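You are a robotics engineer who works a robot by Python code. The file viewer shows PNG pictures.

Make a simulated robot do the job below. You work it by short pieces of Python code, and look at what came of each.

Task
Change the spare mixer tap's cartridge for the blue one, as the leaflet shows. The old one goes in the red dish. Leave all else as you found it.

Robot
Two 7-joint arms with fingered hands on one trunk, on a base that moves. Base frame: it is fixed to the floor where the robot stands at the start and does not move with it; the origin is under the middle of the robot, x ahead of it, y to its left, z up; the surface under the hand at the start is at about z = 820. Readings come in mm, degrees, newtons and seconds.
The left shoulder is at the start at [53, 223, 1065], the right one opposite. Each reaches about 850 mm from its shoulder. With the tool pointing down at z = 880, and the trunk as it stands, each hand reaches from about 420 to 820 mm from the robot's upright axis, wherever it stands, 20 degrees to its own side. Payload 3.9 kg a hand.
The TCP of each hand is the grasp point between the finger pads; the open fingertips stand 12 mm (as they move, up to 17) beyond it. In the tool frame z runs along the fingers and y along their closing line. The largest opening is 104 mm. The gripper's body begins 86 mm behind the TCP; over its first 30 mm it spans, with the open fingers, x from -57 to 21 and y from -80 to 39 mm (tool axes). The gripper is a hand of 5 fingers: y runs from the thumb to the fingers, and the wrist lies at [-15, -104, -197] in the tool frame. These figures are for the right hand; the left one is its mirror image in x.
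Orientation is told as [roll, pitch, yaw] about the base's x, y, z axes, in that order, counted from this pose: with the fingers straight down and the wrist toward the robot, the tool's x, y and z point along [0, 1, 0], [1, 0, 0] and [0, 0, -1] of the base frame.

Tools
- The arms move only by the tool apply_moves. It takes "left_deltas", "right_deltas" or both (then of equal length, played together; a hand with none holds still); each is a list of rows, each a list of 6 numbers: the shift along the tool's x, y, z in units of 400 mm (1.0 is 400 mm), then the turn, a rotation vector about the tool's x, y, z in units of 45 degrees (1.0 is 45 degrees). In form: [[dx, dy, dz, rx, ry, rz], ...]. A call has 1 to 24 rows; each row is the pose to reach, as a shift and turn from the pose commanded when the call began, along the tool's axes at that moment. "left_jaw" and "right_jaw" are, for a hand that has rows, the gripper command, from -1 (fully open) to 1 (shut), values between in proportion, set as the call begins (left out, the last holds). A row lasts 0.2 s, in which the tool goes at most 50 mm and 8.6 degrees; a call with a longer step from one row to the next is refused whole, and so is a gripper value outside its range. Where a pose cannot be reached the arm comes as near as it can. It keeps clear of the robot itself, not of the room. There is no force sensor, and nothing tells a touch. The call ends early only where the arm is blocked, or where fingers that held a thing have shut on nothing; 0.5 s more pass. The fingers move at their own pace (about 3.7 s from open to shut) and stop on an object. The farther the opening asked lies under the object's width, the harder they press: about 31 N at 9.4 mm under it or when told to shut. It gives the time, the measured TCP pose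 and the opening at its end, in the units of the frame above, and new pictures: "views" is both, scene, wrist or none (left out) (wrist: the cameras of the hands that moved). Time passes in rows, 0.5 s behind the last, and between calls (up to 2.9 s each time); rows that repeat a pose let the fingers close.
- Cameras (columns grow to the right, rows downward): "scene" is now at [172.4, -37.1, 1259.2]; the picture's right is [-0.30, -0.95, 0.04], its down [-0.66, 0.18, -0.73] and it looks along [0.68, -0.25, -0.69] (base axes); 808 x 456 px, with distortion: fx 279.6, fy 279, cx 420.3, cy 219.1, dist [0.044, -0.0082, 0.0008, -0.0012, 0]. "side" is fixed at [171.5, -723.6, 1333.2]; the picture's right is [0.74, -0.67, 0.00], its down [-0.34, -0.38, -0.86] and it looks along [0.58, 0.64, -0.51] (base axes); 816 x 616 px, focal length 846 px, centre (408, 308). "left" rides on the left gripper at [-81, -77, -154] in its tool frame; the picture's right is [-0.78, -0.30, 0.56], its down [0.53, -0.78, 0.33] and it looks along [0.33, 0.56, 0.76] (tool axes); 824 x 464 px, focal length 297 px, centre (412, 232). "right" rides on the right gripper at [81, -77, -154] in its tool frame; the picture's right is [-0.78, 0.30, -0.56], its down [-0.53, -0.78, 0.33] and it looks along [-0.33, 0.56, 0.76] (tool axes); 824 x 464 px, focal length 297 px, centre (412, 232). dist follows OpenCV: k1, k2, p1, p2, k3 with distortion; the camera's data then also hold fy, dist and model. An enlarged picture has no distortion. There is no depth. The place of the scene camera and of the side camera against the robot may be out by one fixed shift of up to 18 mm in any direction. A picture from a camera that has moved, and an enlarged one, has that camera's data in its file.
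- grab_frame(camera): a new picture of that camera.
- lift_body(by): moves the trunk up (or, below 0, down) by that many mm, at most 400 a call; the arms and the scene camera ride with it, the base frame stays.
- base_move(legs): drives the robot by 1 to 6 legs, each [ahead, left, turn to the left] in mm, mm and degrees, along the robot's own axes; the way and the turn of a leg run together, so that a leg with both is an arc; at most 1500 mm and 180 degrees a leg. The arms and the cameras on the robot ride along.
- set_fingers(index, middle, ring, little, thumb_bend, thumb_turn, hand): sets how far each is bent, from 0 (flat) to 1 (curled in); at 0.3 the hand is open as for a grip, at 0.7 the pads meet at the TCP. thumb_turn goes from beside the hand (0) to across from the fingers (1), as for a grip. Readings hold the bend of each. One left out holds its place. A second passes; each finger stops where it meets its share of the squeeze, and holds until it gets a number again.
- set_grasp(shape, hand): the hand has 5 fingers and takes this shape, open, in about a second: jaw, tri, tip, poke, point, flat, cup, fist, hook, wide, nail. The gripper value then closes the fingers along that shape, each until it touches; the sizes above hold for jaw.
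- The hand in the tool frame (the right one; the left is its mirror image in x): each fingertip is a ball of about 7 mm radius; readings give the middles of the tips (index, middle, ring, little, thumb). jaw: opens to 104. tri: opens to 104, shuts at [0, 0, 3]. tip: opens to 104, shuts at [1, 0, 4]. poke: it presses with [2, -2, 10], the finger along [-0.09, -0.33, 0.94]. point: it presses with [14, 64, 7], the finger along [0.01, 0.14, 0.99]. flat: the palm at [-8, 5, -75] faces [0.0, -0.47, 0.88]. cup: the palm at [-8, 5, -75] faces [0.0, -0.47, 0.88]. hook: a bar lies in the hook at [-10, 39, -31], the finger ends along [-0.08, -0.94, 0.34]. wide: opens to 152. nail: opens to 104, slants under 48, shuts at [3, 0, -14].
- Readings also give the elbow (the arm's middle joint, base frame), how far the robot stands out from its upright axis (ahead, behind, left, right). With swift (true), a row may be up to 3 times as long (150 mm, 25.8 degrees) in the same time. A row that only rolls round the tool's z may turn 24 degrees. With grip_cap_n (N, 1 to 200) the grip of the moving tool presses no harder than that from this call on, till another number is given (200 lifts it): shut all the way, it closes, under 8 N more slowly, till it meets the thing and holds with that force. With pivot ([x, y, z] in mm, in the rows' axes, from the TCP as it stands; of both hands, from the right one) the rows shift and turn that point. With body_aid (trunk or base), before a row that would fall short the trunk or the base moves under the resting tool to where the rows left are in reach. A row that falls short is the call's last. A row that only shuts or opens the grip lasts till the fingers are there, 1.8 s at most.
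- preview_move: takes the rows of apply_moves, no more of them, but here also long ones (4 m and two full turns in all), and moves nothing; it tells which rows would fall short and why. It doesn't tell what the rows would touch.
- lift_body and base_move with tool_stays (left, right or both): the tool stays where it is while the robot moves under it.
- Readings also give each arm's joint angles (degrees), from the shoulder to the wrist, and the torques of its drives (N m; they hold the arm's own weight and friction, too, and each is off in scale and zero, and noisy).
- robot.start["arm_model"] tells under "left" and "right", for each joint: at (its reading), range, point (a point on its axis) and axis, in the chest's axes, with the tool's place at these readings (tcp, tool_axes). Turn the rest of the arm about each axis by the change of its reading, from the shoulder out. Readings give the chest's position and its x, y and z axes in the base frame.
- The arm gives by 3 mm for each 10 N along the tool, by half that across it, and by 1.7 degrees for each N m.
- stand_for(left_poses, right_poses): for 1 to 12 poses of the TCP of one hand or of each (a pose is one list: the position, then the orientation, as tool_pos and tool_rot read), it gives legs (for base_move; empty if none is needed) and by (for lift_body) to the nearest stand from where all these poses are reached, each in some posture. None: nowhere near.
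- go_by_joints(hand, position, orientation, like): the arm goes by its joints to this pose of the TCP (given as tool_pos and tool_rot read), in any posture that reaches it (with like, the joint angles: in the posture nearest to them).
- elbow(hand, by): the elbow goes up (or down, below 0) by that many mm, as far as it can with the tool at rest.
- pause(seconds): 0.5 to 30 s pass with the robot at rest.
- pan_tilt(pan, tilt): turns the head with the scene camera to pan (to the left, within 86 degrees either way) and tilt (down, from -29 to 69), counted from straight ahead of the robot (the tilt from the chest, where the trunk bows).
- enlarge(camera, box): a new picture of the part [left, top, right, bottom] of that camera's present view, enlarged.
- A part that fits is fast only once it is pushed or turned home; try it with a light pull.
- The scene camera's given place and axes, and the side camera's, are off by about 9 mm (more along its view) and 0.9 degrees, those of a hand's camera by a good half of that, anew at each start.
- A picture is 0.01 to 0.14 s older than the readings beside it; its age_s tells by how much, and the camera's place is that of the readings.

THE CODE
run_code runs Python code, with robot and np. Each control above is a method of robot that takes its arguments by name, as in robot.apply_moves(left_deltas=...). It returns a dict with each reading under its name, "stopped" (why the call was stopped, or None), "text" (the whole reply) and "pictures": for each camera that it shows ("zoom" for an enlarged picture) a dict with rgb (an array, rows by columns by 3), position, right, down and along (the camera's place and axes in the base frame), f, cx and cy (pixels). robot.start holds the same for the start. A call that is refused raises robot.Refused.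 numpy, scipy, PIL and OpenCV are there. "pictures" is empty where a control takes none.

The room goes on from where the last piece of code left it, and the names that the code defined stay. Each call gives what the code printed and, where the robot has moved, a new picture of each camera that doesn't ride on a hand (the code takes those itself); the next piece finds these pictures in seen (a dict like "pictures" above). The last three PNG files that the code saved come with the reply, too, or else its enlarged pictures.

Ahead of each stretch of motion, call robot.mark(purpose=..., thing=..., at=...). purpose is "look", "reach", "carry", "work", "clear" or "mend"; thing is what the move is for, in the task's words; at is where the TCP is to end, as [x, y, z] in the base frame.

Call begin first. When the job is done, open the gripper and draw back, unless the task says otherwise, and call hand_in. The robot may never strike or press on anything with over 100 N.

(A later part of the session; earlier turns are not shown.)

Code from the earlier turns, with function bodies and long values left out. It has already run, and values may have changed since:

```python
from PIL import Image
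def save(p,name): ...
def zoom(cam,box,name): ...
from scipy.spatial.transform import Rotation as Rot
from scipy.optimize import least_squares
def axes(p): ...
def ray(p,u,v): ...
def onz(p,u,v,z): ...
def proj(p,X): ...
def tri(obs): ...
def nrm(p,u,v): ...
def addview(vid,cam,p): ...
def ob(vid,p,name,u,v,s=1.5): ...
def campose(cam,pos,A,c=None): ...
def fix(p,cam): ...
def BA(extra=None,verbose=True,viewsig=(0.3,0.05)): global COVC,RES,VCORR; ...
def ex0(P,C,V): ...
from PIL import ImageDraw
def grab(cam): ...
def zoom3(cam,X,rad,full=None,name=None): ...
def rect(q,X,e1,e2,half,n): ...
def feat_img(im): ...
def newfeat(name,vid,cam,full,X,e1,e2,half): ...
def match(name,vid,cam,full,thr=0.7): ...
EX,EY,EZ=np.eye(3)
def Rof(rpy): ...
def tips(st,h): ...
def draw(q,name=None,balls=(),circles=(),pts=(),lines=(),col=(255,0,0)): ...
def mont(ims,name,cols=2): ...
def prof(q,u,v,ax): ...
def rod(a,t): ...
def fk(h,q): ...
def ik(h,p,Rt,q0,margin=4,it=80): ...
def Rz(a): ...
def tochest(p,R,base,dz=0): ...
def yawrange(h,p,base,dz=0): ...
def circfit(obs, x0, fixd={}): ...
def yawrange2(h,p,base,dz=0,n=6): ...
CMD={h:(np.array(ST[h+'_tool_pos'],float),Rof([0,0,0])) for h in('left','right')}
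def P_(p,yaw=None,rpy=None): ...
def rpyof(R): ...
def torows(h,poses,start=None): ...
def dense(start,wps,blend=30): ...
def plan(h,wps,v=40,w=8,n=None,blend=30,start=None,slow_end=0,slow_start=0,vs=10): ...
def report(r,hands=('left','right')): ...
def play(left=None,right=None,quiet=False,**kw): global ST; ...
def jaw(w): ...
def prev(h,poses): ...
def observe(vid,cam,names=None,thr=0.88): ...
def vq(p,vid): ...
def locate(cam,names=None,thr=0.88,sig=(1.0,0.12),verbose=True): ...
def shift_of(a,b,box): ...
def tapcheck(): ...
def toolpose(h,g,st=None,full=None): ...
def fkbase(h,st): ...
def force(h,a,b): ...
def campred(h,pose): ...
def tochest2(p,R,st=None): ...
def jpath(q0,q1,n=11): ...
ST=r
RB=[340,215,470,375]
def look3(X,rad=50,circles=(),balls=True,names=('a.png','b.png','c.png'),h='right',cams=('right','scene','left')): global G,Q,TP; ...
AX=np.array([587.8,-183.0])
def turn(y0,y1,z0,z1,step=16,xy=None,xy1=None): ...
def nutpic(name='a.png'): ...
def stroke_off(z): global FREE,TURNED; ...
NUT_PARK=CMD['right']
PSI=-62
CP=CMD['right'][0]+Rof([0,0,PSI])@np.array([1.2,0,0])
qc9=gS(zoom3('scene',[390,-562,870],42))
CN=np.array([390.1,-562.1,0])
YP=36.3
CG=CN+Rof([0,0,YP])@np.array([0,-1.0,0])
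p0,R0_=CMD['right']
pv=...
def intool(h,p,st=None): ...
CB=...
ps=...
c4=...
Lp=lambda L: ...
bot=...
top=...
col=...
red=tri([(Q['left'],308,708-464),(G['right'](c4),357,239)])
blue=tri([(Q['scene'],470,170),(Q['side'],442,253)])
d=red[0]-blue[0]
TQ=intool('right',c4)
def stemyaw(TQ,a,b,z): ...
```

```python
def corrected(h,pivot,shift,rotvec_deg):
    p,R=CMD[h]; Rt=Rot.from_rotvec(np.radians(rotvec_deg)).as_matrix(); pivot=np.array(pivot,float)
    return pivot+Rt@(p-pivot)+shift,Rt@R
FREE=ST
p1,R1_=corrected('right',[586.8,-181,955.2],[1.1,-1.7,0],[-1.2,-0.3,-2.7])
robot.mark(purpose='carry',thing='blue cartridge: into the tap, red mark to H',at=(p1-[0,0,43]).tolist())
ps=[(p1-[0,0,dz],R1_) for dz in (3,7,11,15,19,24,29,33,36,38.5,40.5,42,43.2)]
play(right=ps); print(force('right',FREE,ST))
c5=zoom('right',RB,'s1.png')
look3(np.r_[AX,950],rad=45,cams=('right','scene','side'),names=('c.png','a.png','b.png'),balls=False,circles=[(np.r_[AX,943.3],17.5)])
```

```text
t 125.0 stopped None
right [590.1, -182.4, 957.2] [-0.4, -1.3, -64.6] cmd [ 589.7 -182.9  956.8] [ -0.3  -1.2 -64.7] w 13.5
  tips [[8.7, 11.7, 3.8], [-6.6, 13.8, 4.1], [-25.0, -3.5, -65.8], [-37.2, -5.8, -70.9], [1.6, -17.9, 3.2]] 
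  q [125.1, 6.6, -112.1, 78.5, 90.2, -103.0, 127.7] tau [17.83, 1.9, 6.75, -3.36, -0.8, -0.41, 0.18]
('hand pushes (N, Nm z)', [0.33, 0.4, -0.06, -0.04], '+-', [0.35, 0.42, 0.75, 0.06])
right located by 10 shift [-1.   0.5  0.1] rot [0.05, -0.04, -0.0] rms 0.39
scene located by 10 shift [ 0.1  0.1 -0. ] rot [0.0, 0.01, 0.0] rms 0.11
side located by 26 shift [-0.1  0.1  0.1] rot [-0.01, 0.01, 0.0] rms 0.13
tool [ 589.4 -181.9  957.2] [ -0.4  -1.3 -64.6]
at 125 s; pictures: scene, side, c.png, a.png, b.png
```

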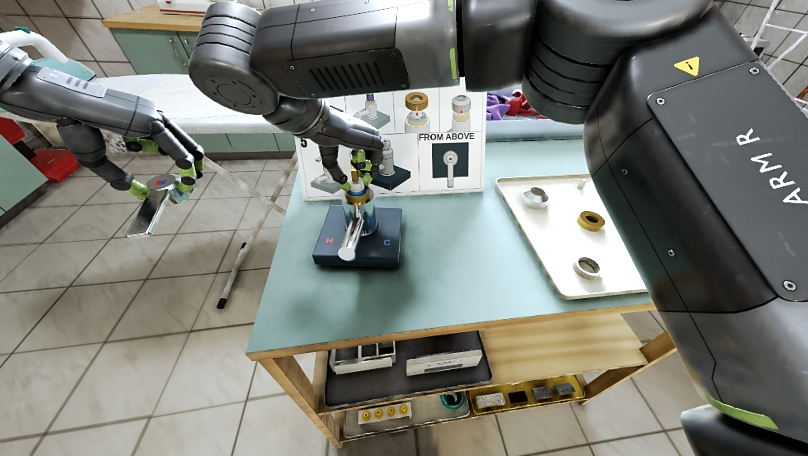

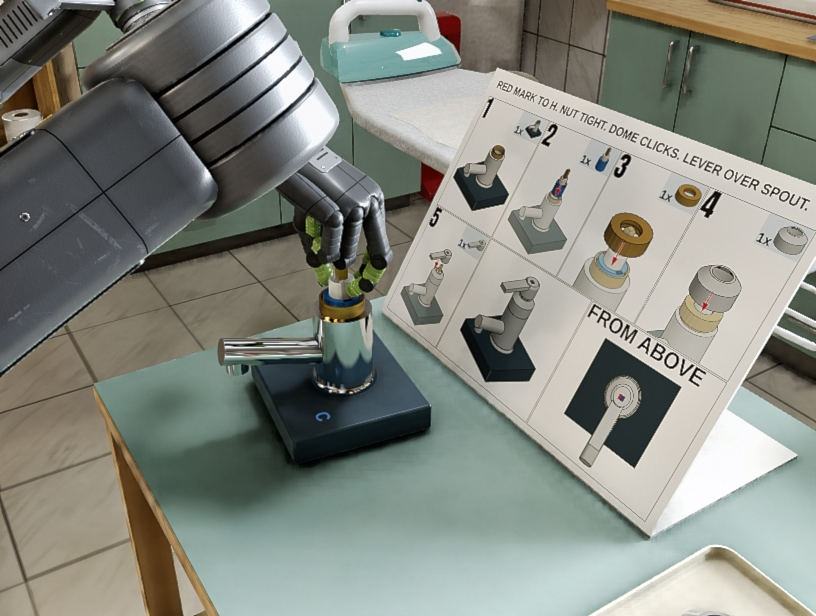

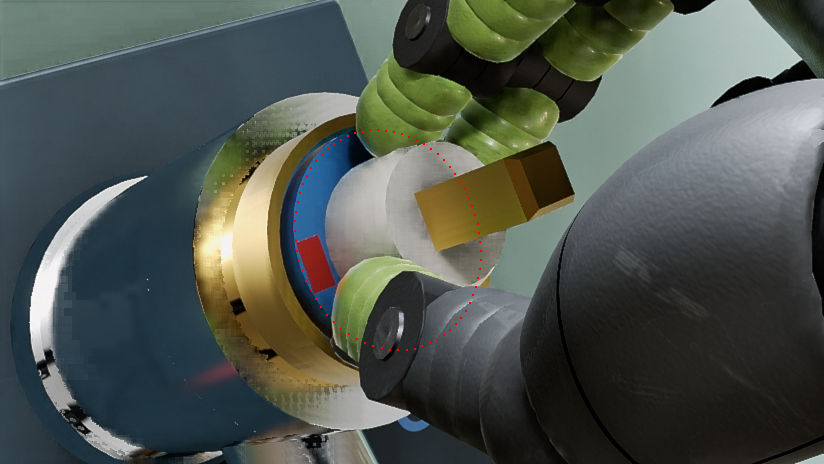

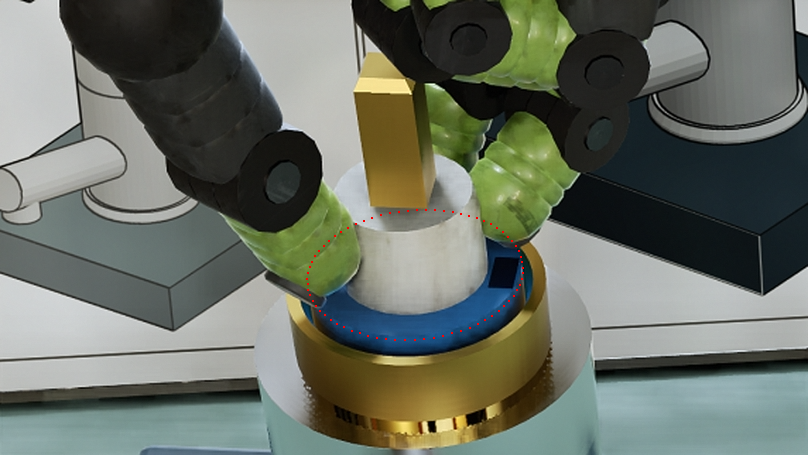

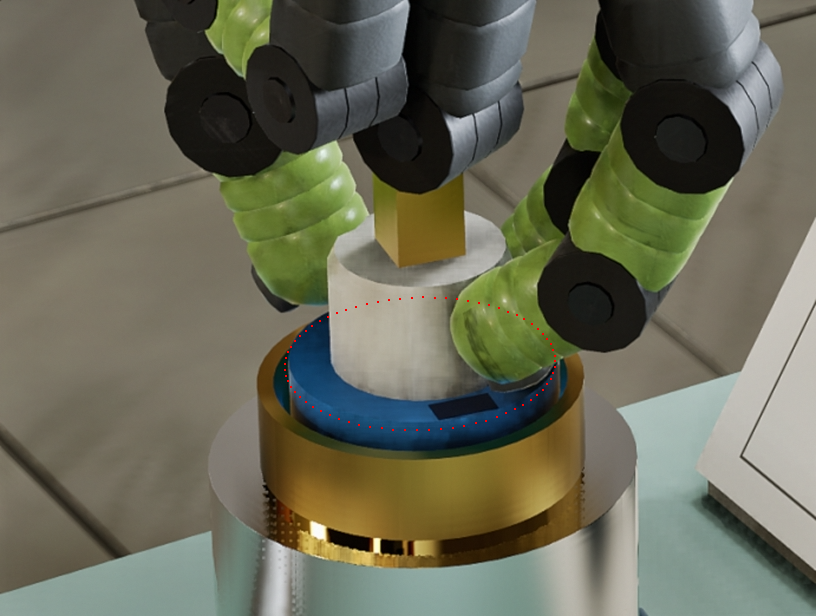

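```python
robot.mark(purpose='work',thing='blue cartridge: press it home',at=(p1-[0,0,46.5]).tolist())
pp=p1+[-0.3,0.2,0]
play(right=[(pp-[0,0,dz],R1_) for dz in (44.5,45.7,46.7)]); print(force('right',FREE,ST))
robot.mark(purpose='clear',thing='blue cartridge',at=(p1+[0,0,20]).tolist())
play(right=[(pp-[0,0,44],R1_)]*7,right_jaw=jaw(45))
look3(np.r_[AX,950],rad=45,cams=('right','scene','side'),names=('c.png','a.png','b.png'),balls=False,circles=[(np.r_[AX,943.3],17.5)])
```

```text
t 125.9 stopped None
right [589.3, -181.4, 955.5] [-0.2, -1.4, -64.7] cmd [ 589.4 -182.7  953.3] [ -0.3  -1.2 -64.7] w 14.0
  tips [[8.7, 11.7, 3.8], [-7.8, 14.3, 5.3], [-25.0, -3.5, -65.8], [-37.2, -5.8, -70.9], [1.6, -17.9, 3.2]] 
  q [124.9, 6.5, -112.1, 78.6, 90.0, -103.0, 128.0] tau [14.17, 1.37, 5.77, -2.06, -0.17, -0.07, 0.08]
('hand pushes (N, Nm z)', [-0.04, 0.24, -6.69, 0.02], '+-', [0.35, 0.42, 0.75, 0.06])
t 127.7 stopped None
right [589.1, -180.9, 955.6] [-0.4, -1.3, -64.6] cmd [ 589.4 -182.7  956. ] [ -0.3  -1.2 -64.7] w 45.2
  tips [[8.6, 29.2, 4.2], [-9.5, 30.1, 4.6], [-25.6, -6.9, -56.0], [-36.1, -7.5, -60.9], [0.3, -30.6, 3.0]] 
  q [124.9, 6.5, -112.0, 78.7, 90.1, -103.1, 127.9] tau [17.74, 2.48, 6.79, -3.58, -0.64, -0.54, 0.09]
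right located by 10 shift [-1.1  0.5 -0.5] rot [0.01, -0.0, 0.06] rms 0.4
scene located by 9 shift [0.  0.1 0. ] rot [0.0, 0.0, 0.0] rms 0.11
side located by 26 shift [-0.1  0.1  0.1] rot [-0.01, 0.01, 0.0] rms 0.13
tool [ 588.  -180.4  955.1] [ -0.4  -1.3 -64.6]
at 128 s; pictures: scene, side, c.png, a.png, b.png
```

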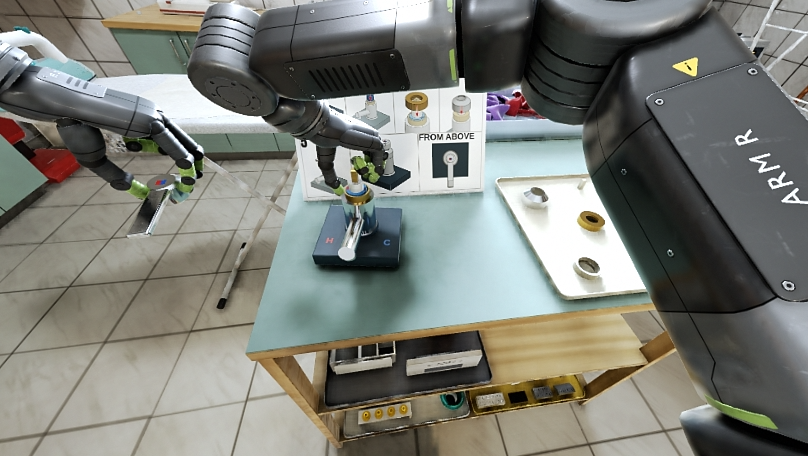

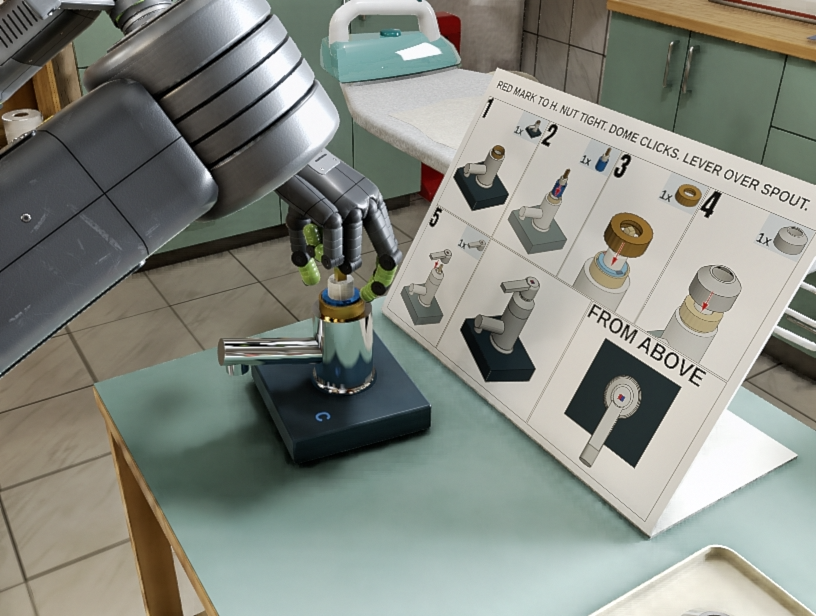

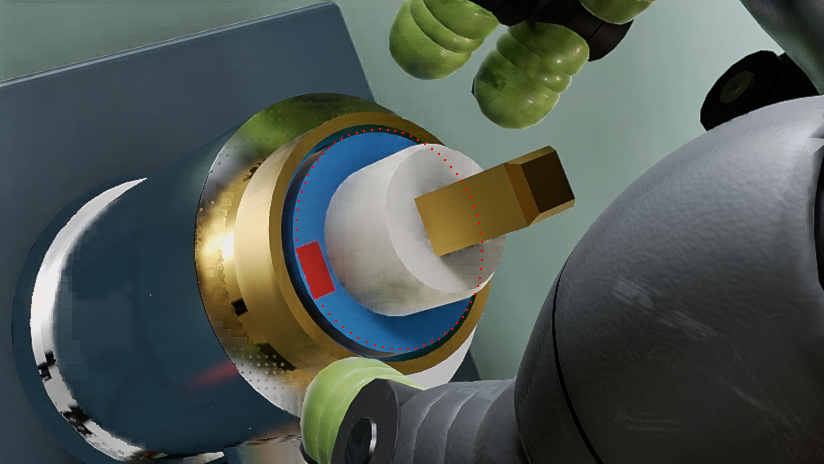

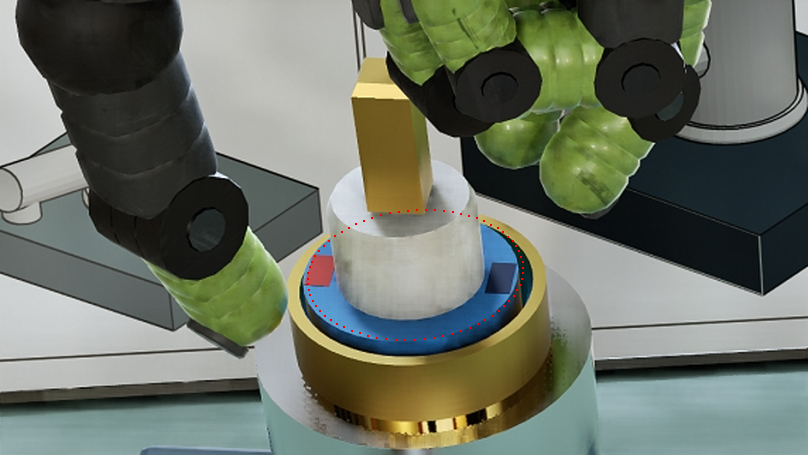

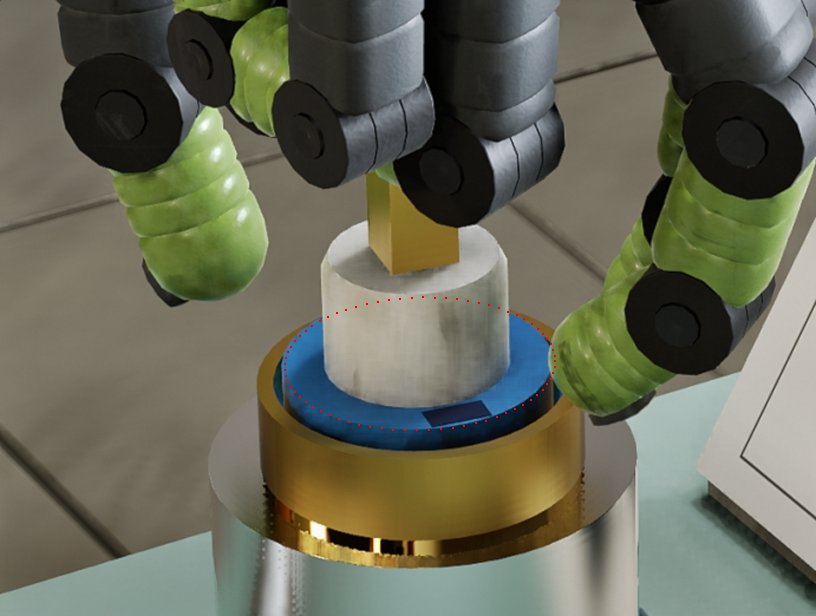

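```python
hp=lambda L,dy=0:[(u,v-dy) for u,v in L]
nt=circfit([(TQ,hp([(425,566),(380,581),(350,617),(341,660),(352,712),(385,760),(440,790),(490,778),(526,680),(505,622),(470,581)],464))],[0,0,-4,24.5],{2:-3.6}); print(nt)
p0,R0_=NUT_PARK; NG=p0+R0_@np.r_[nt[0][:2]-[0.2,-0.5],0]; print(NG)
robot.mark(purpose='reach',thing='nut',at=NG.tolist())
p0,R0_=CMD['right']
ps=plan('right',[(p0+[0,0,72],R0_),P_([550,-380,1010],-20),P_(NG+[0,0,85],35),P_(NG,35)],v=45,blend=25,slow_end=10); print(len(ps))
pv=robot.preview_move(right_deltas=torows('right',ps+[P_(NG+[0,0,90],35),P_([550,-400,1005],80),P_(np.r_[AX,1015],130),P_(np.r_[AX,950],130)]))['text']; print(pv)
if 'every row' in pv:
    play(right=ps,right_jaw=jaw(62))
    n7=zoom('right',RB,'s0.png'); draw(dict(TQ,rgb=n7['rgb']),'a.png',circles=[([0.2,-0.5,-3.6],24.5)])
    gS=locate('scene'); draw(gS(zoom3('scene',NG,45)),'b.png',balls=tips(ST,'right')[[0,1,4]])
    draw(gS(zoom3('scene',np.r_[AX,950],45)),'c.png')
```

```text
(array([-0.3, -3.2, -3.6, 24.5]), 0.76)
[ 488.1 -662.   837.8]
19
right hand would fall short: row 22, 23 (row 22: joint 3, 6 at its end (1 is at the shoulder); short by 72.0 mm and 100.0 degrees; another posture of the arm reaches the last pose; with body_aid the robot looks for a place from which the rows are in reach)
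right fingertips at the last pose, as now bent (base frame): [[562.0, -166.0, 946.0], [575.0, -154.0, 946.0], [611.0, -172.0, 1006.0], [620.0, -166.0, 1012.0], [607.0, -207.0, 947.0]]
at 128 s; pictures: scene, side
```

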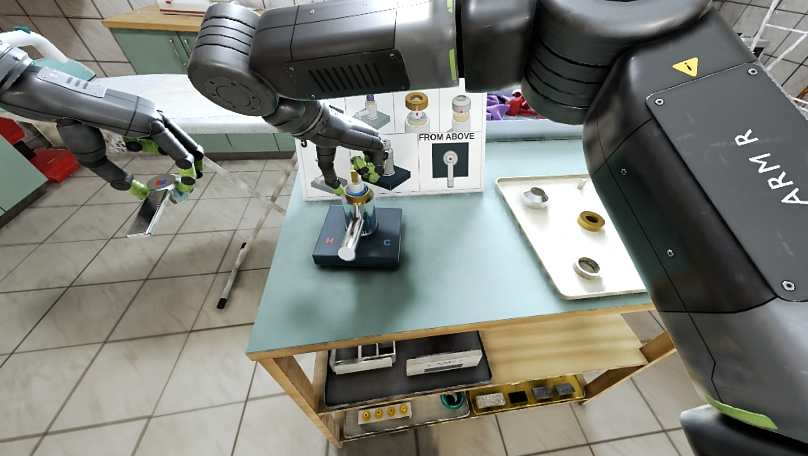

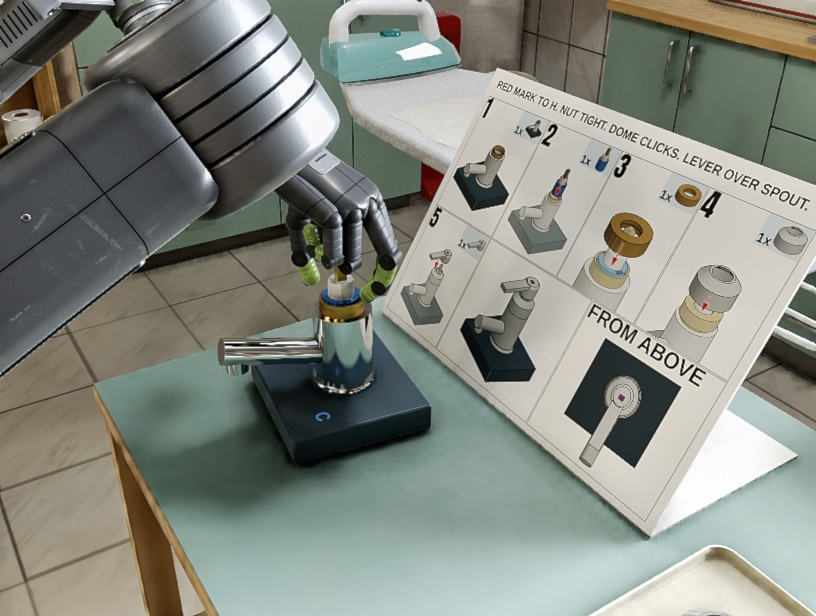

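```python
for name,w in [('a',[P_(NG+[0,0,90],35),P_([580,-400,1005],50),P_(np.r_[AX,1012],100),P_(np.r_[AX,950],130),P_(np.r_[AX,950],20)]),
          ('b',[P_(NG+[0,0,90],35),P_([580,-400,1005],50),P_(np.r_[AX,1012],120),P_(np.r_[AX,950],120),P_(np.r_[AX,950],20)]),
          ('c',[P_(NG+[0,0,60],35),P_([580,-400,960],70),P_(np.r_[AX,1012],130),P_(np.r_[AX,950],130),P_(np.r_[AX,950],20)]),
          ('d',[P_(NG+[0,0,90],35),P_([580,-400,1005],35),P_(np.r_[AX,1012],60),P_(np.r_[AX,950],60),P_(np.r_[AX,950],-80)])]:
    print(name,robot.preview_move(right_deltas=torows('right',ps+w))['text'].split('\n')[0])
```

```text
a right hand would fall short: row 23, 24 (row 23: joint 3, 6 at its end (1 is at the shoulder); short by 20.0 mm and 107.0 degrees; another posture of the arm reaches the last pose; with body_aid the robot looks for a place from which the rows are in reach)
b right hand would fall short: row 22, 23, 24 (row 22: joint 3, 6 at its end (1 is at the shoulder); short by 84.0 mm and 111.0 degrees; another posture of the arm reaches the last pose; with body_aid the robot looks for a place from which the rows are in reach)
c right hand would fall short: row 22, 23, 24 (row 22: joint 3, 6 at its end (1 is at the shoulder); short by 74.0 mm and 99.0 degrees; another posture of the arm reaches the last pose; with body_aid the robot looks for a place from which the rows are in reach)
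d every row is in reach
at 128 s; pictures: scene, side
```

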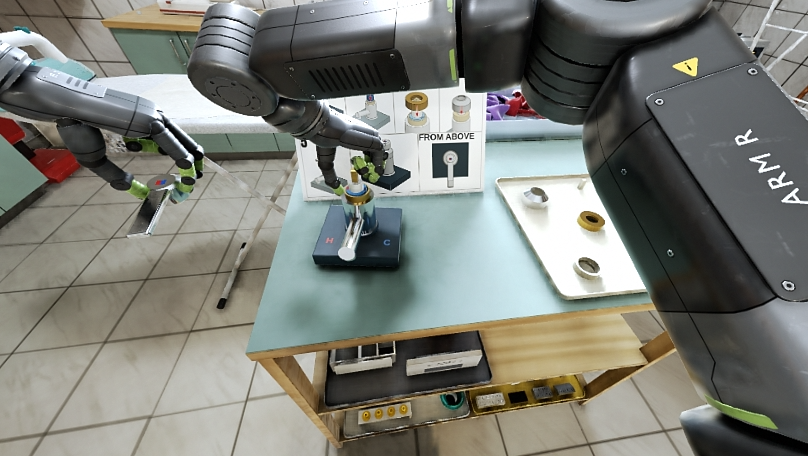

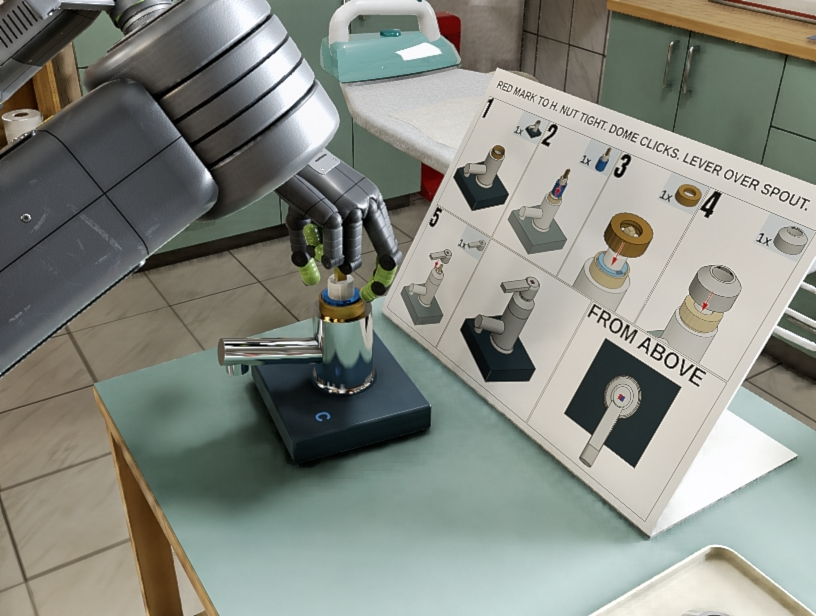

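```python
robot.mark(purpose='reach',thing='nut',at=NG.tolist())
play(right=ps,right_jaw=jaw(62))
n7=zoom('right',RB,'s0.png'); draw(dict(TQ,rgb=n7['rgb']),'a.png',circles=[([0.2,-0.5,-3.6],24.5)])
gS=locate('scene'); draw(gS(zoom3('scene',NG,45)),'b.png',balls=tips(ST,'right')[[0,1,4]])
qs10=gS(zoom3('scene',np.r_[AX,950],45)); gL=locate('left'); ql10=gL(zoom3('left',np.r_[AX,950],45)); mont([draw(qs10),draw(ql10)],'c.png',cols=1)
prev('right',[P_(NG+[0,0,90],35),P_([550,-400,1005],80),P_(np.r_[AX,1015],130),P_(np.r_[AX,950],130),P_(np.r_[AX,950],20),P_(np.r_[AX,950],-80)])
```

```text
t 132.1 stopped None
right [487.4, -664.4, 837.1] [0.2, 0.2, 35.1] cmd [ 488.1 -662.   837.8] [ 0.  0. 35.] w 60.5
  tips [[9.3, 38.7, 4.1], [-9.8, 37.5, 4.2], [-24.8, -7.1, -55.4], [-36.5, -9.7, -61.8], [-0.6, -38.9, 3.1]] 
  q [115.8, 87.1, -113.6, 76.6, 122.2, -60.1, -55.5] tau [8.39, -2.72, 9.35, 0.02, 0.58, 0.33, 0.15]
scene located by 26 shift [0. 0. 0.] rot [-0.0, 0.01, -0.0] rms 0.15
left located by 16 shift [0.3 1.1 0.3] rot [0.02, -0.08, 0.05] rms 0.29
every row is in reach
right fingertips at the last pose, as now bent (base frame): [[603.0, -219.0, 946.0], [585.0, -222.0, 946.0], [562.0, -180.0, 1005.0], [551.0, -180.0, 1011.0], [581.0, -144.0, 947.0]]
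at 132 s; pictures: scene, side, a.png, b.png, c.png
```

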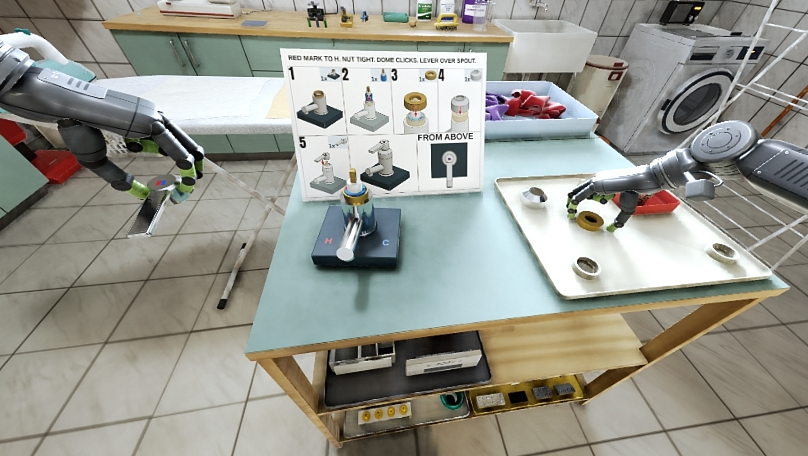

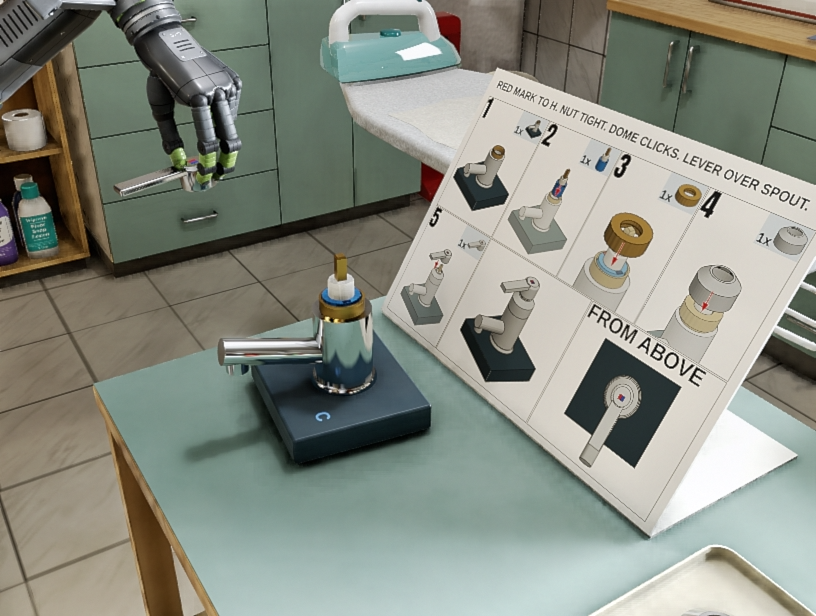

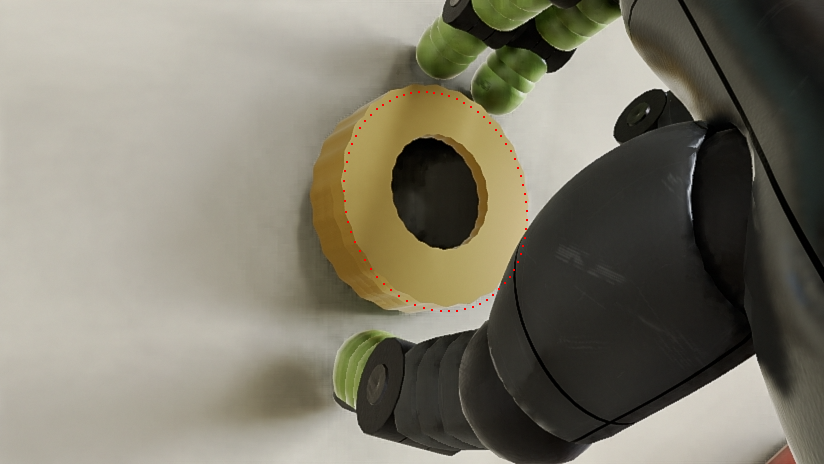

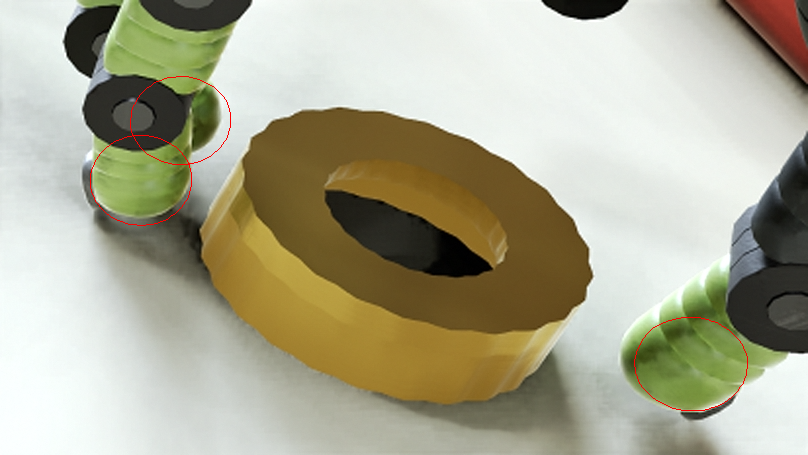

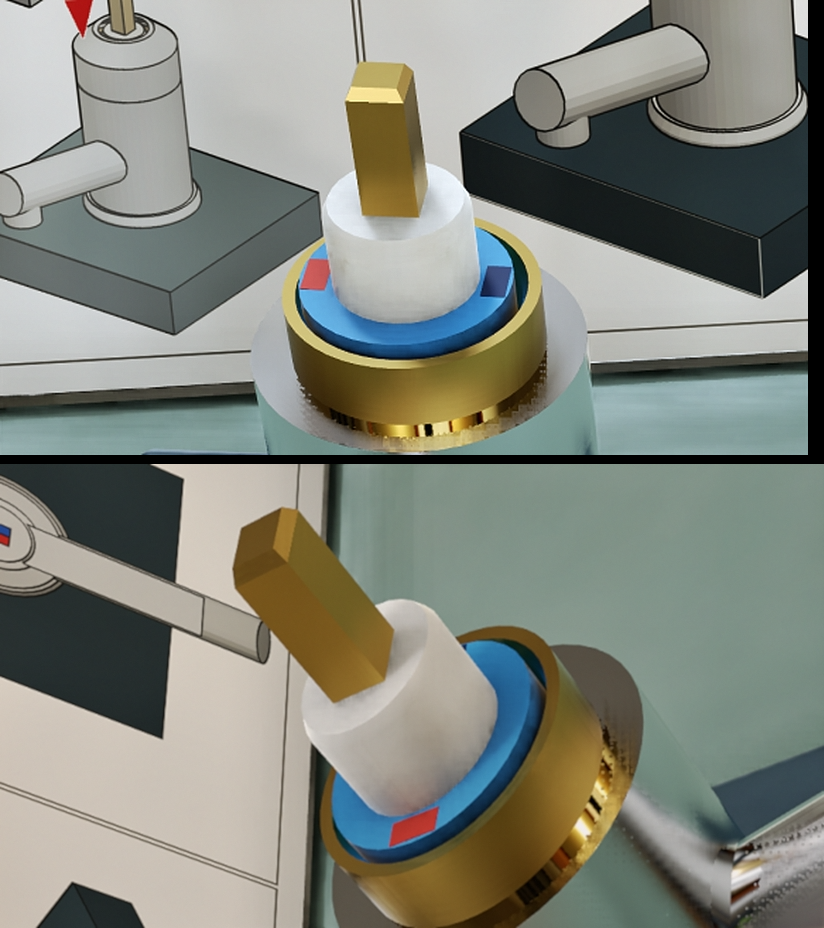

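```python
red=tri([(qs10,315,274),(ql10,414,826-464)]); blue=onz(qs10,496,282,red[0][2]); d=red[0]-blue; print(red,np.degrees(np.arctan2(d[1],d[0])),'stem',tri([(qs10,380,75),(ql10,259,535-464)]))
play(right=[CMD['right']],right_jaw=1,grip_cap_n=26,quiet=True); print(ST['right_gripper_width'])
robot.mark(purpose='carry',thing='nut: onto the tap',at=[587.7,-183.5,949])
NC=np.array([587.5,-183.4])
ps=plan('right',[P_(NG+[0,0,85],35),P_([550,-400,1000],80),P_(np.r_[NC,1020],125),P_(np.r_[NC,964.5],130)],v=45,blend=20,slow_start=3,slow_end=18,vs=8); print(len(ps))
pv=robot.preview_move(right_deltas=torows('right',ps))['text']; print(pv)
if 'every row' in pv and ST['right_gripper_width']>25:
    play(right=ps)
    look3(np.r_[AX,958],rad=42,balls=False)
```

```text
(array([ 592.3, -167.9,  943.6]), [0.0, 0.0]) 70.78953993241029 stem (array([ 587.5, -182.4,  983.3]), [0.1, 0.1])
36.9
19
every row is in reach
right fingertips at the last pose, as now bent (base frame): [[563.0, -168.0, 961.0], [578.0, -156.0, 961.0], [610.0, -171.0, 1030.0], [619.0, -163.0, 1036.0], [606.0, -206.0, 962.0]]
t 139.3 stopped None
right [588.5, -181.9, 965.1] [0.3, -0.1, 129.7] cmd [ 587.5 -183.4  964.5] [  0.   0. 130.] w 36.7
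  tips [[9.1, 26.8, 3.7], [-7.8, 27.2, 4.1], [-24.4, -3.8, -65.4], [-37.2, -5.0, -70.8], [0.3, -29.7, 3.0]] 
  q [110.3, 14.7, -94.9, 46.8, 136.7, -99.7, -92.2] tau [20.02, 1.23, 7.08, -0.98, 0.91, -0.11, 0.07]
right located by 2 shift [-0.2  0.4  0.1] rot [0.05, 0.01, -0.06] rms 0.26
scene located by 12 shift [0.1 0.1 0. ] rot [0.0, 0.01, -0.01] rms 0.14
left located by 10 shift [ 0.3 -0.1  0.2] rot [-0.03, -0.07, -0.01] rms 0.23
tool [ 588.2 -181.3  965.3] [  0.3  -0.1 129.8]
at 139 s; pictures: scene, side, a.png, b.png, c.png
```

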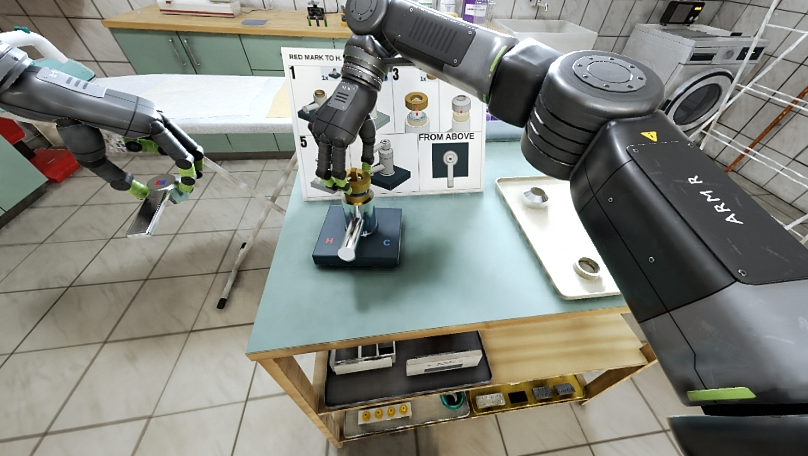

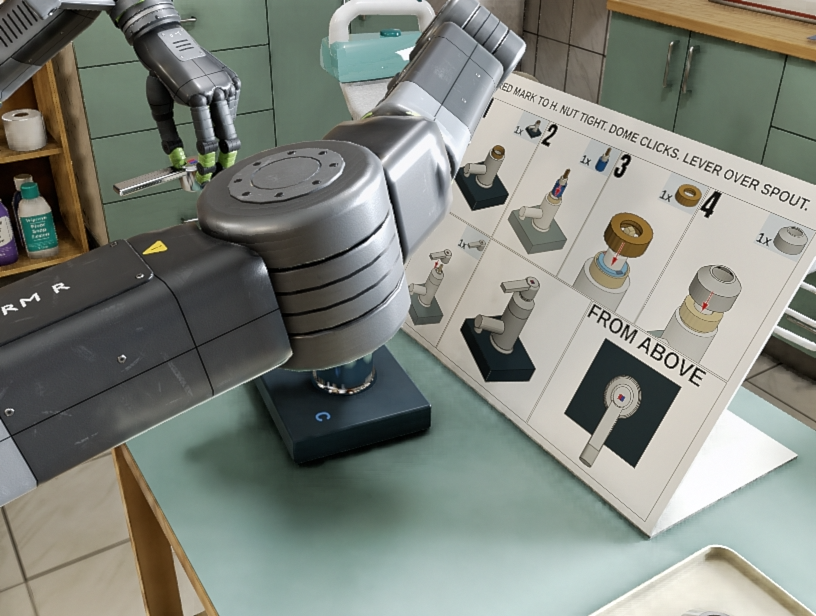

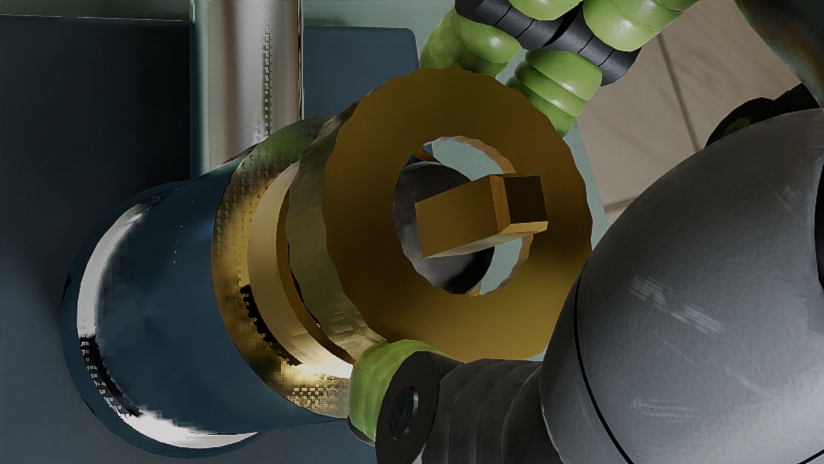

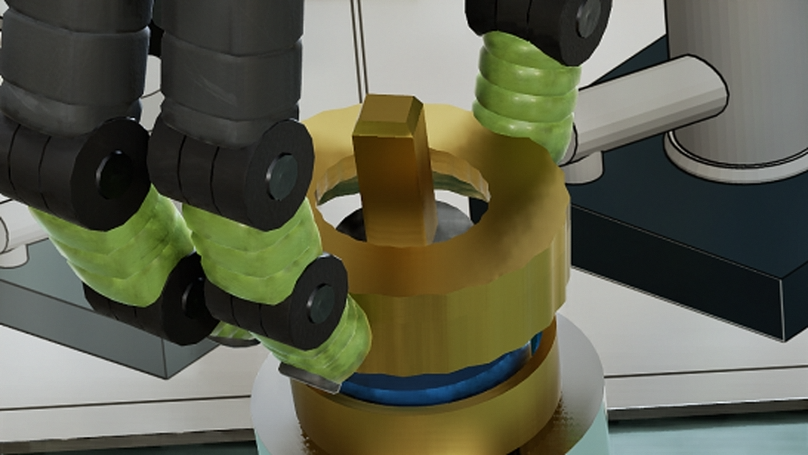

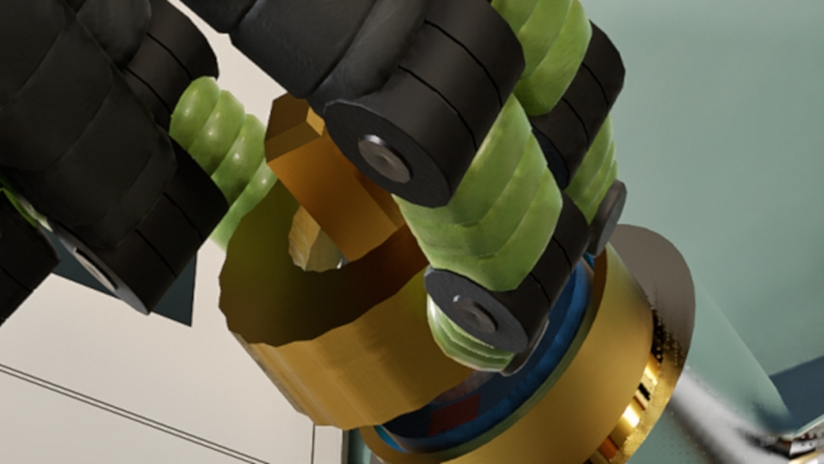

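```python
def circ3(obs,x0,r=None):
    def f(x):
        n=np.array([x[3],x[4],1.]); n/=np.linalg.norm(n); out=[]
        for q,L in obs:
            for u,v in L:
                o,d=ray(q,u,v); X=o+d*((x[:3]-o)@n)/(d@n); out.append(np.linalg.norm(X-x[:3])-x[5])
        if r: out.append((x[5]-r)*10)
        return out
    s=least_squares(f,np.r_[x0[:3],0,0,x0[3]]); return np.round(s.x[:3],2),'lean deg',np.degrees(s.x[3:5]),'r',round(s.x[5],2),round(float(np.abs(s.fun).max()),2)
OB=[(Q['right'],[(455,68),(390,79),(345,122),(324,190),(329,260),(360,315),(500,361),(560,329),(591,225),(580,160),(520,92)]),
    (Q['scene'],[(345,291),(410,296),(480,284),(540,254),(570,200),(550,152),(450,105),(320,114)]),
    (Q['left'],[(220,285),(228,328),(260,344),(320,337),(380,307),(420,273),(240,222)])]
print(circ3(OB,[588,-182,968,24.5])); print(circfit(OB,[588,-182,968,24.5])); print(circfit(OB[1:],[588,-182,968,24.5]))
print('stem',tri([(Q['right'],525,200),(Q['scene'],387,108),(Q['left'],292,116)]))
print('body',circfit([(Q['right'],[(320,116),(260,141),(220,200),(212,265),(230,335),(280,395),(335,417)]),(Q['scene'],[(251,395),(265,355),(603,370),(585,332),(595,415),(565,448)]),(Q['left'],[(630,225),(675,243),(695,295),(685,365),(645,432)])],[588,-182,929,27.7]))
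```

```text
(array([ 586.6, -182.9,  968. ]), 'lean deg', array([-1.2, -3.5]), 'r', np.float64(24.88), 1.25)
(array([ 586. , -183.2,  968.7,   25. ]), 1.81)
(array([ 585.2, -182.7,  969.2,   25.1]), 1.39)
stem (array([ 588.1, -182.2,  982.7]), [0.1, 0.3, 0.2])
body (array([ 587.9, -182.9,  929.6,   28.1]), 0.76)
at 139 s; pictures: none, as the robot has not moved
```

```python
def ring(c,lean,r,dz=0):
    n=np.r_[np.radians(lean),1];n/=np.linalg.norm(n);a=np.cross(EY,n);a/=np.linalg.norm(a);b=np.cross(n,a);t=np.linspace(0,2*np.pi,90)[:,None]
    return np.array(c)+dz*n+r*(np.cos(t)*a+np.sin(t)*b)
fit=circ3(OB,[588,-182,968,24.5])
for (q,L),nm in zip(OB,('a.png','b.png','c.png')):
    im=draw(q,None,lines=[ring(fit[0],fit[2],24.7),ring(fit[0],fit[2],24.7,-15.5),ring(fit[0],fit[2],12.6)]); d=ImageDraw.Draw(im)
    for u,v in L: d.ellipse([u-2,v-2,u+2,v+2],outline=(0,0,255))
    im.resize((im.width*3//2,im.height*3//2),Image.LANCZOS).save(nm)
```

```text
at 139 s; pictures: a.png, b.png, c.png
```

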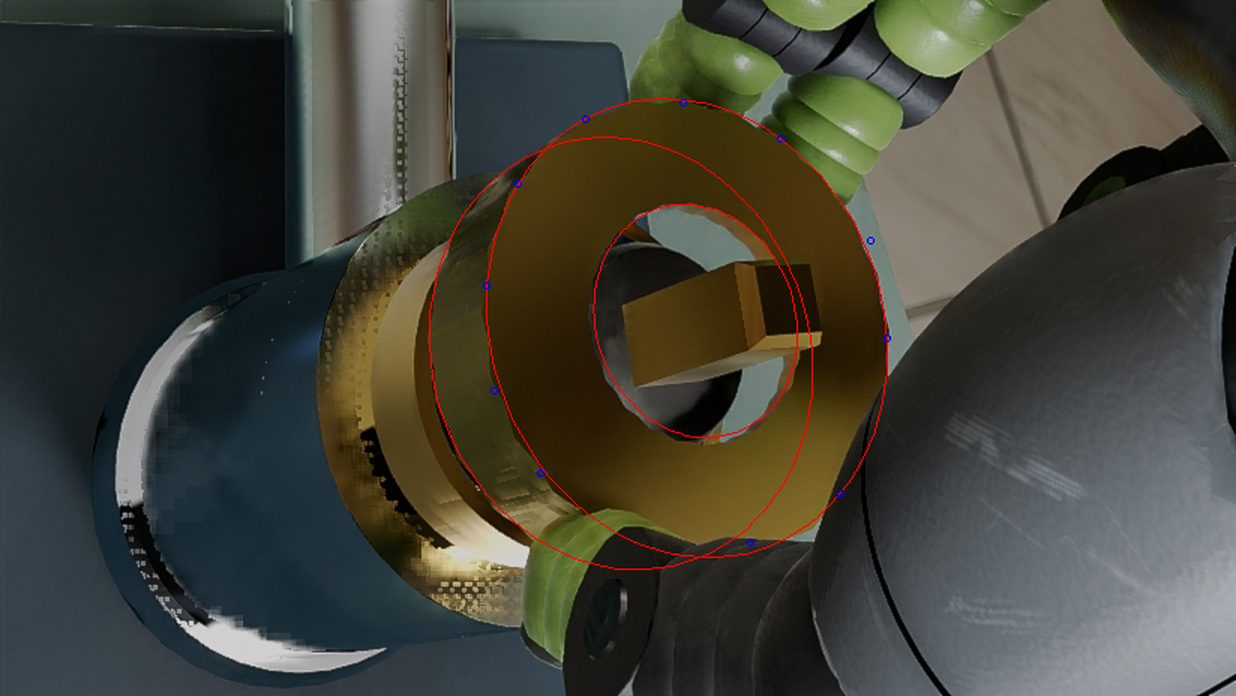

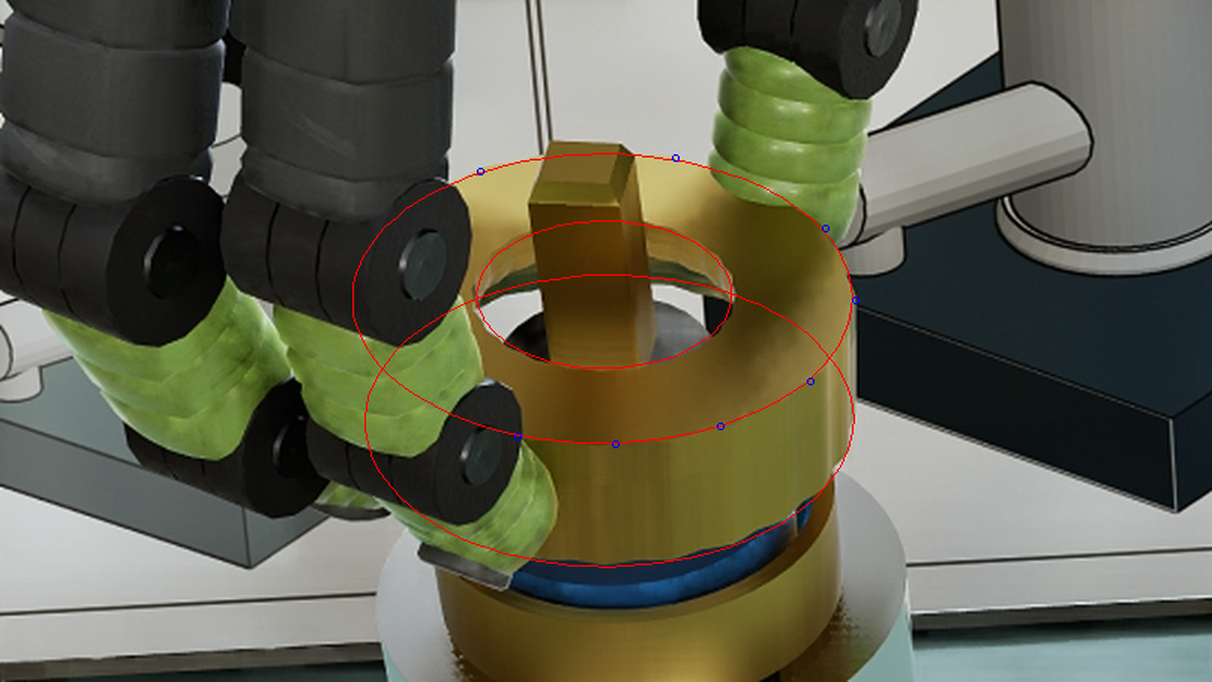

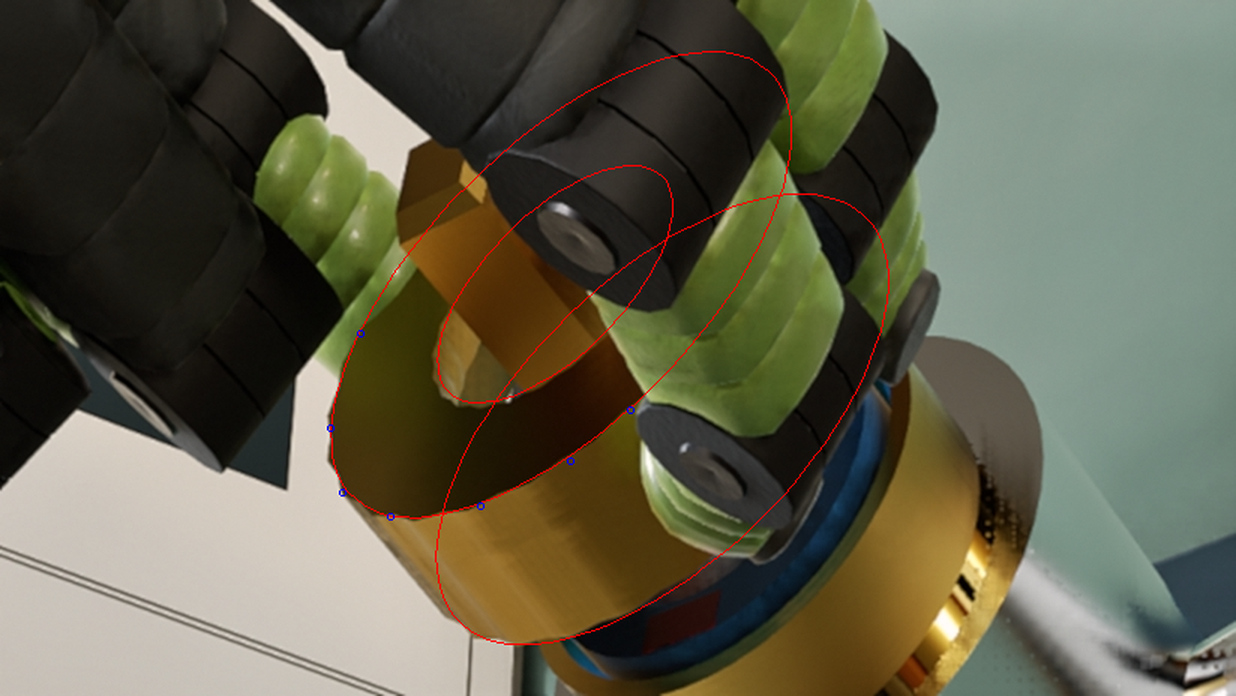

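```python
FREE=ST
p1,R1_=corrected('right',[586.77,-182.4,960],[1.05,-0.4,0],[-3.3,1.2,0])
robot.mark(purpose='carry',thing='nut: onto the tap',at=(p1-[0,0,17]).tolist())
ps=[(p1-[0,0,dz],R1_) for dz in (1,3,6,9,12,14,15.5,17)]
pv=robot.preview_move(right_deltas=torows('right',ps))['text']; print(pv)
if 'every row' in pv:
    play(right=ps); print(force('right',FREE,ST))
    look3(np.r_[AX,950],rad=42,balls=False,circles=[(np.r_[AX,953],24.7)])
```

```text
every row is in reach
right fingertips at the last pose, as now bent (base frame): [[564.0, -169.0, 943.0], [577.0, -158.0, 942.0], [612.0, -167.0, 1012.0], [621.0, -159.0, 1017.0], [607.0, -206.0, 945.0]]
t 141.2 stopped None
right [588.8, -181.9, 948.6] [3.0, 1.7, 130.0] cmd [ 588.6 -183.5  947.5] [  3.    1.8 130. ] w 36.7
  tips [[9.1, 26.8, 3.7], [-7.8, 27.2, 4.1], [-24.4, -3.8, -65.4], [-37.2, -5.0, -70.8], [0.3, -29.7, 3.0]] 
  q [109.9, 12.6, -97.9, 44.7, 136.6, -100.3, -92.8] tau [17.87, 1.09, 5.46, -1.62, 0.3, -0.56, 0.03]
('hand pushes (N, Nm z)', [-0.64, -2.55, -3.1, 0.07], '+-', [0.36, 0.29, 0.65, 0.05])
right located by 2 shift [-0.6  0.7  0.6] rot [0.05, 0.04, 0.0] rms 0.39
scene located by 12 shift [-0. -0. -0.] rot [-0.0, 0.0, -0.0] rms 0.1
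left located by 10 shift [ 0.3 -0.1  0.2] rot [-0.03, -0.06, -0.01] rms 0.23
tool [ 588.1 -181.1  949.3] [  3.    1.6 130. ]
at 141 s; pictures: scene, side, a.png, b.png, c.png
```

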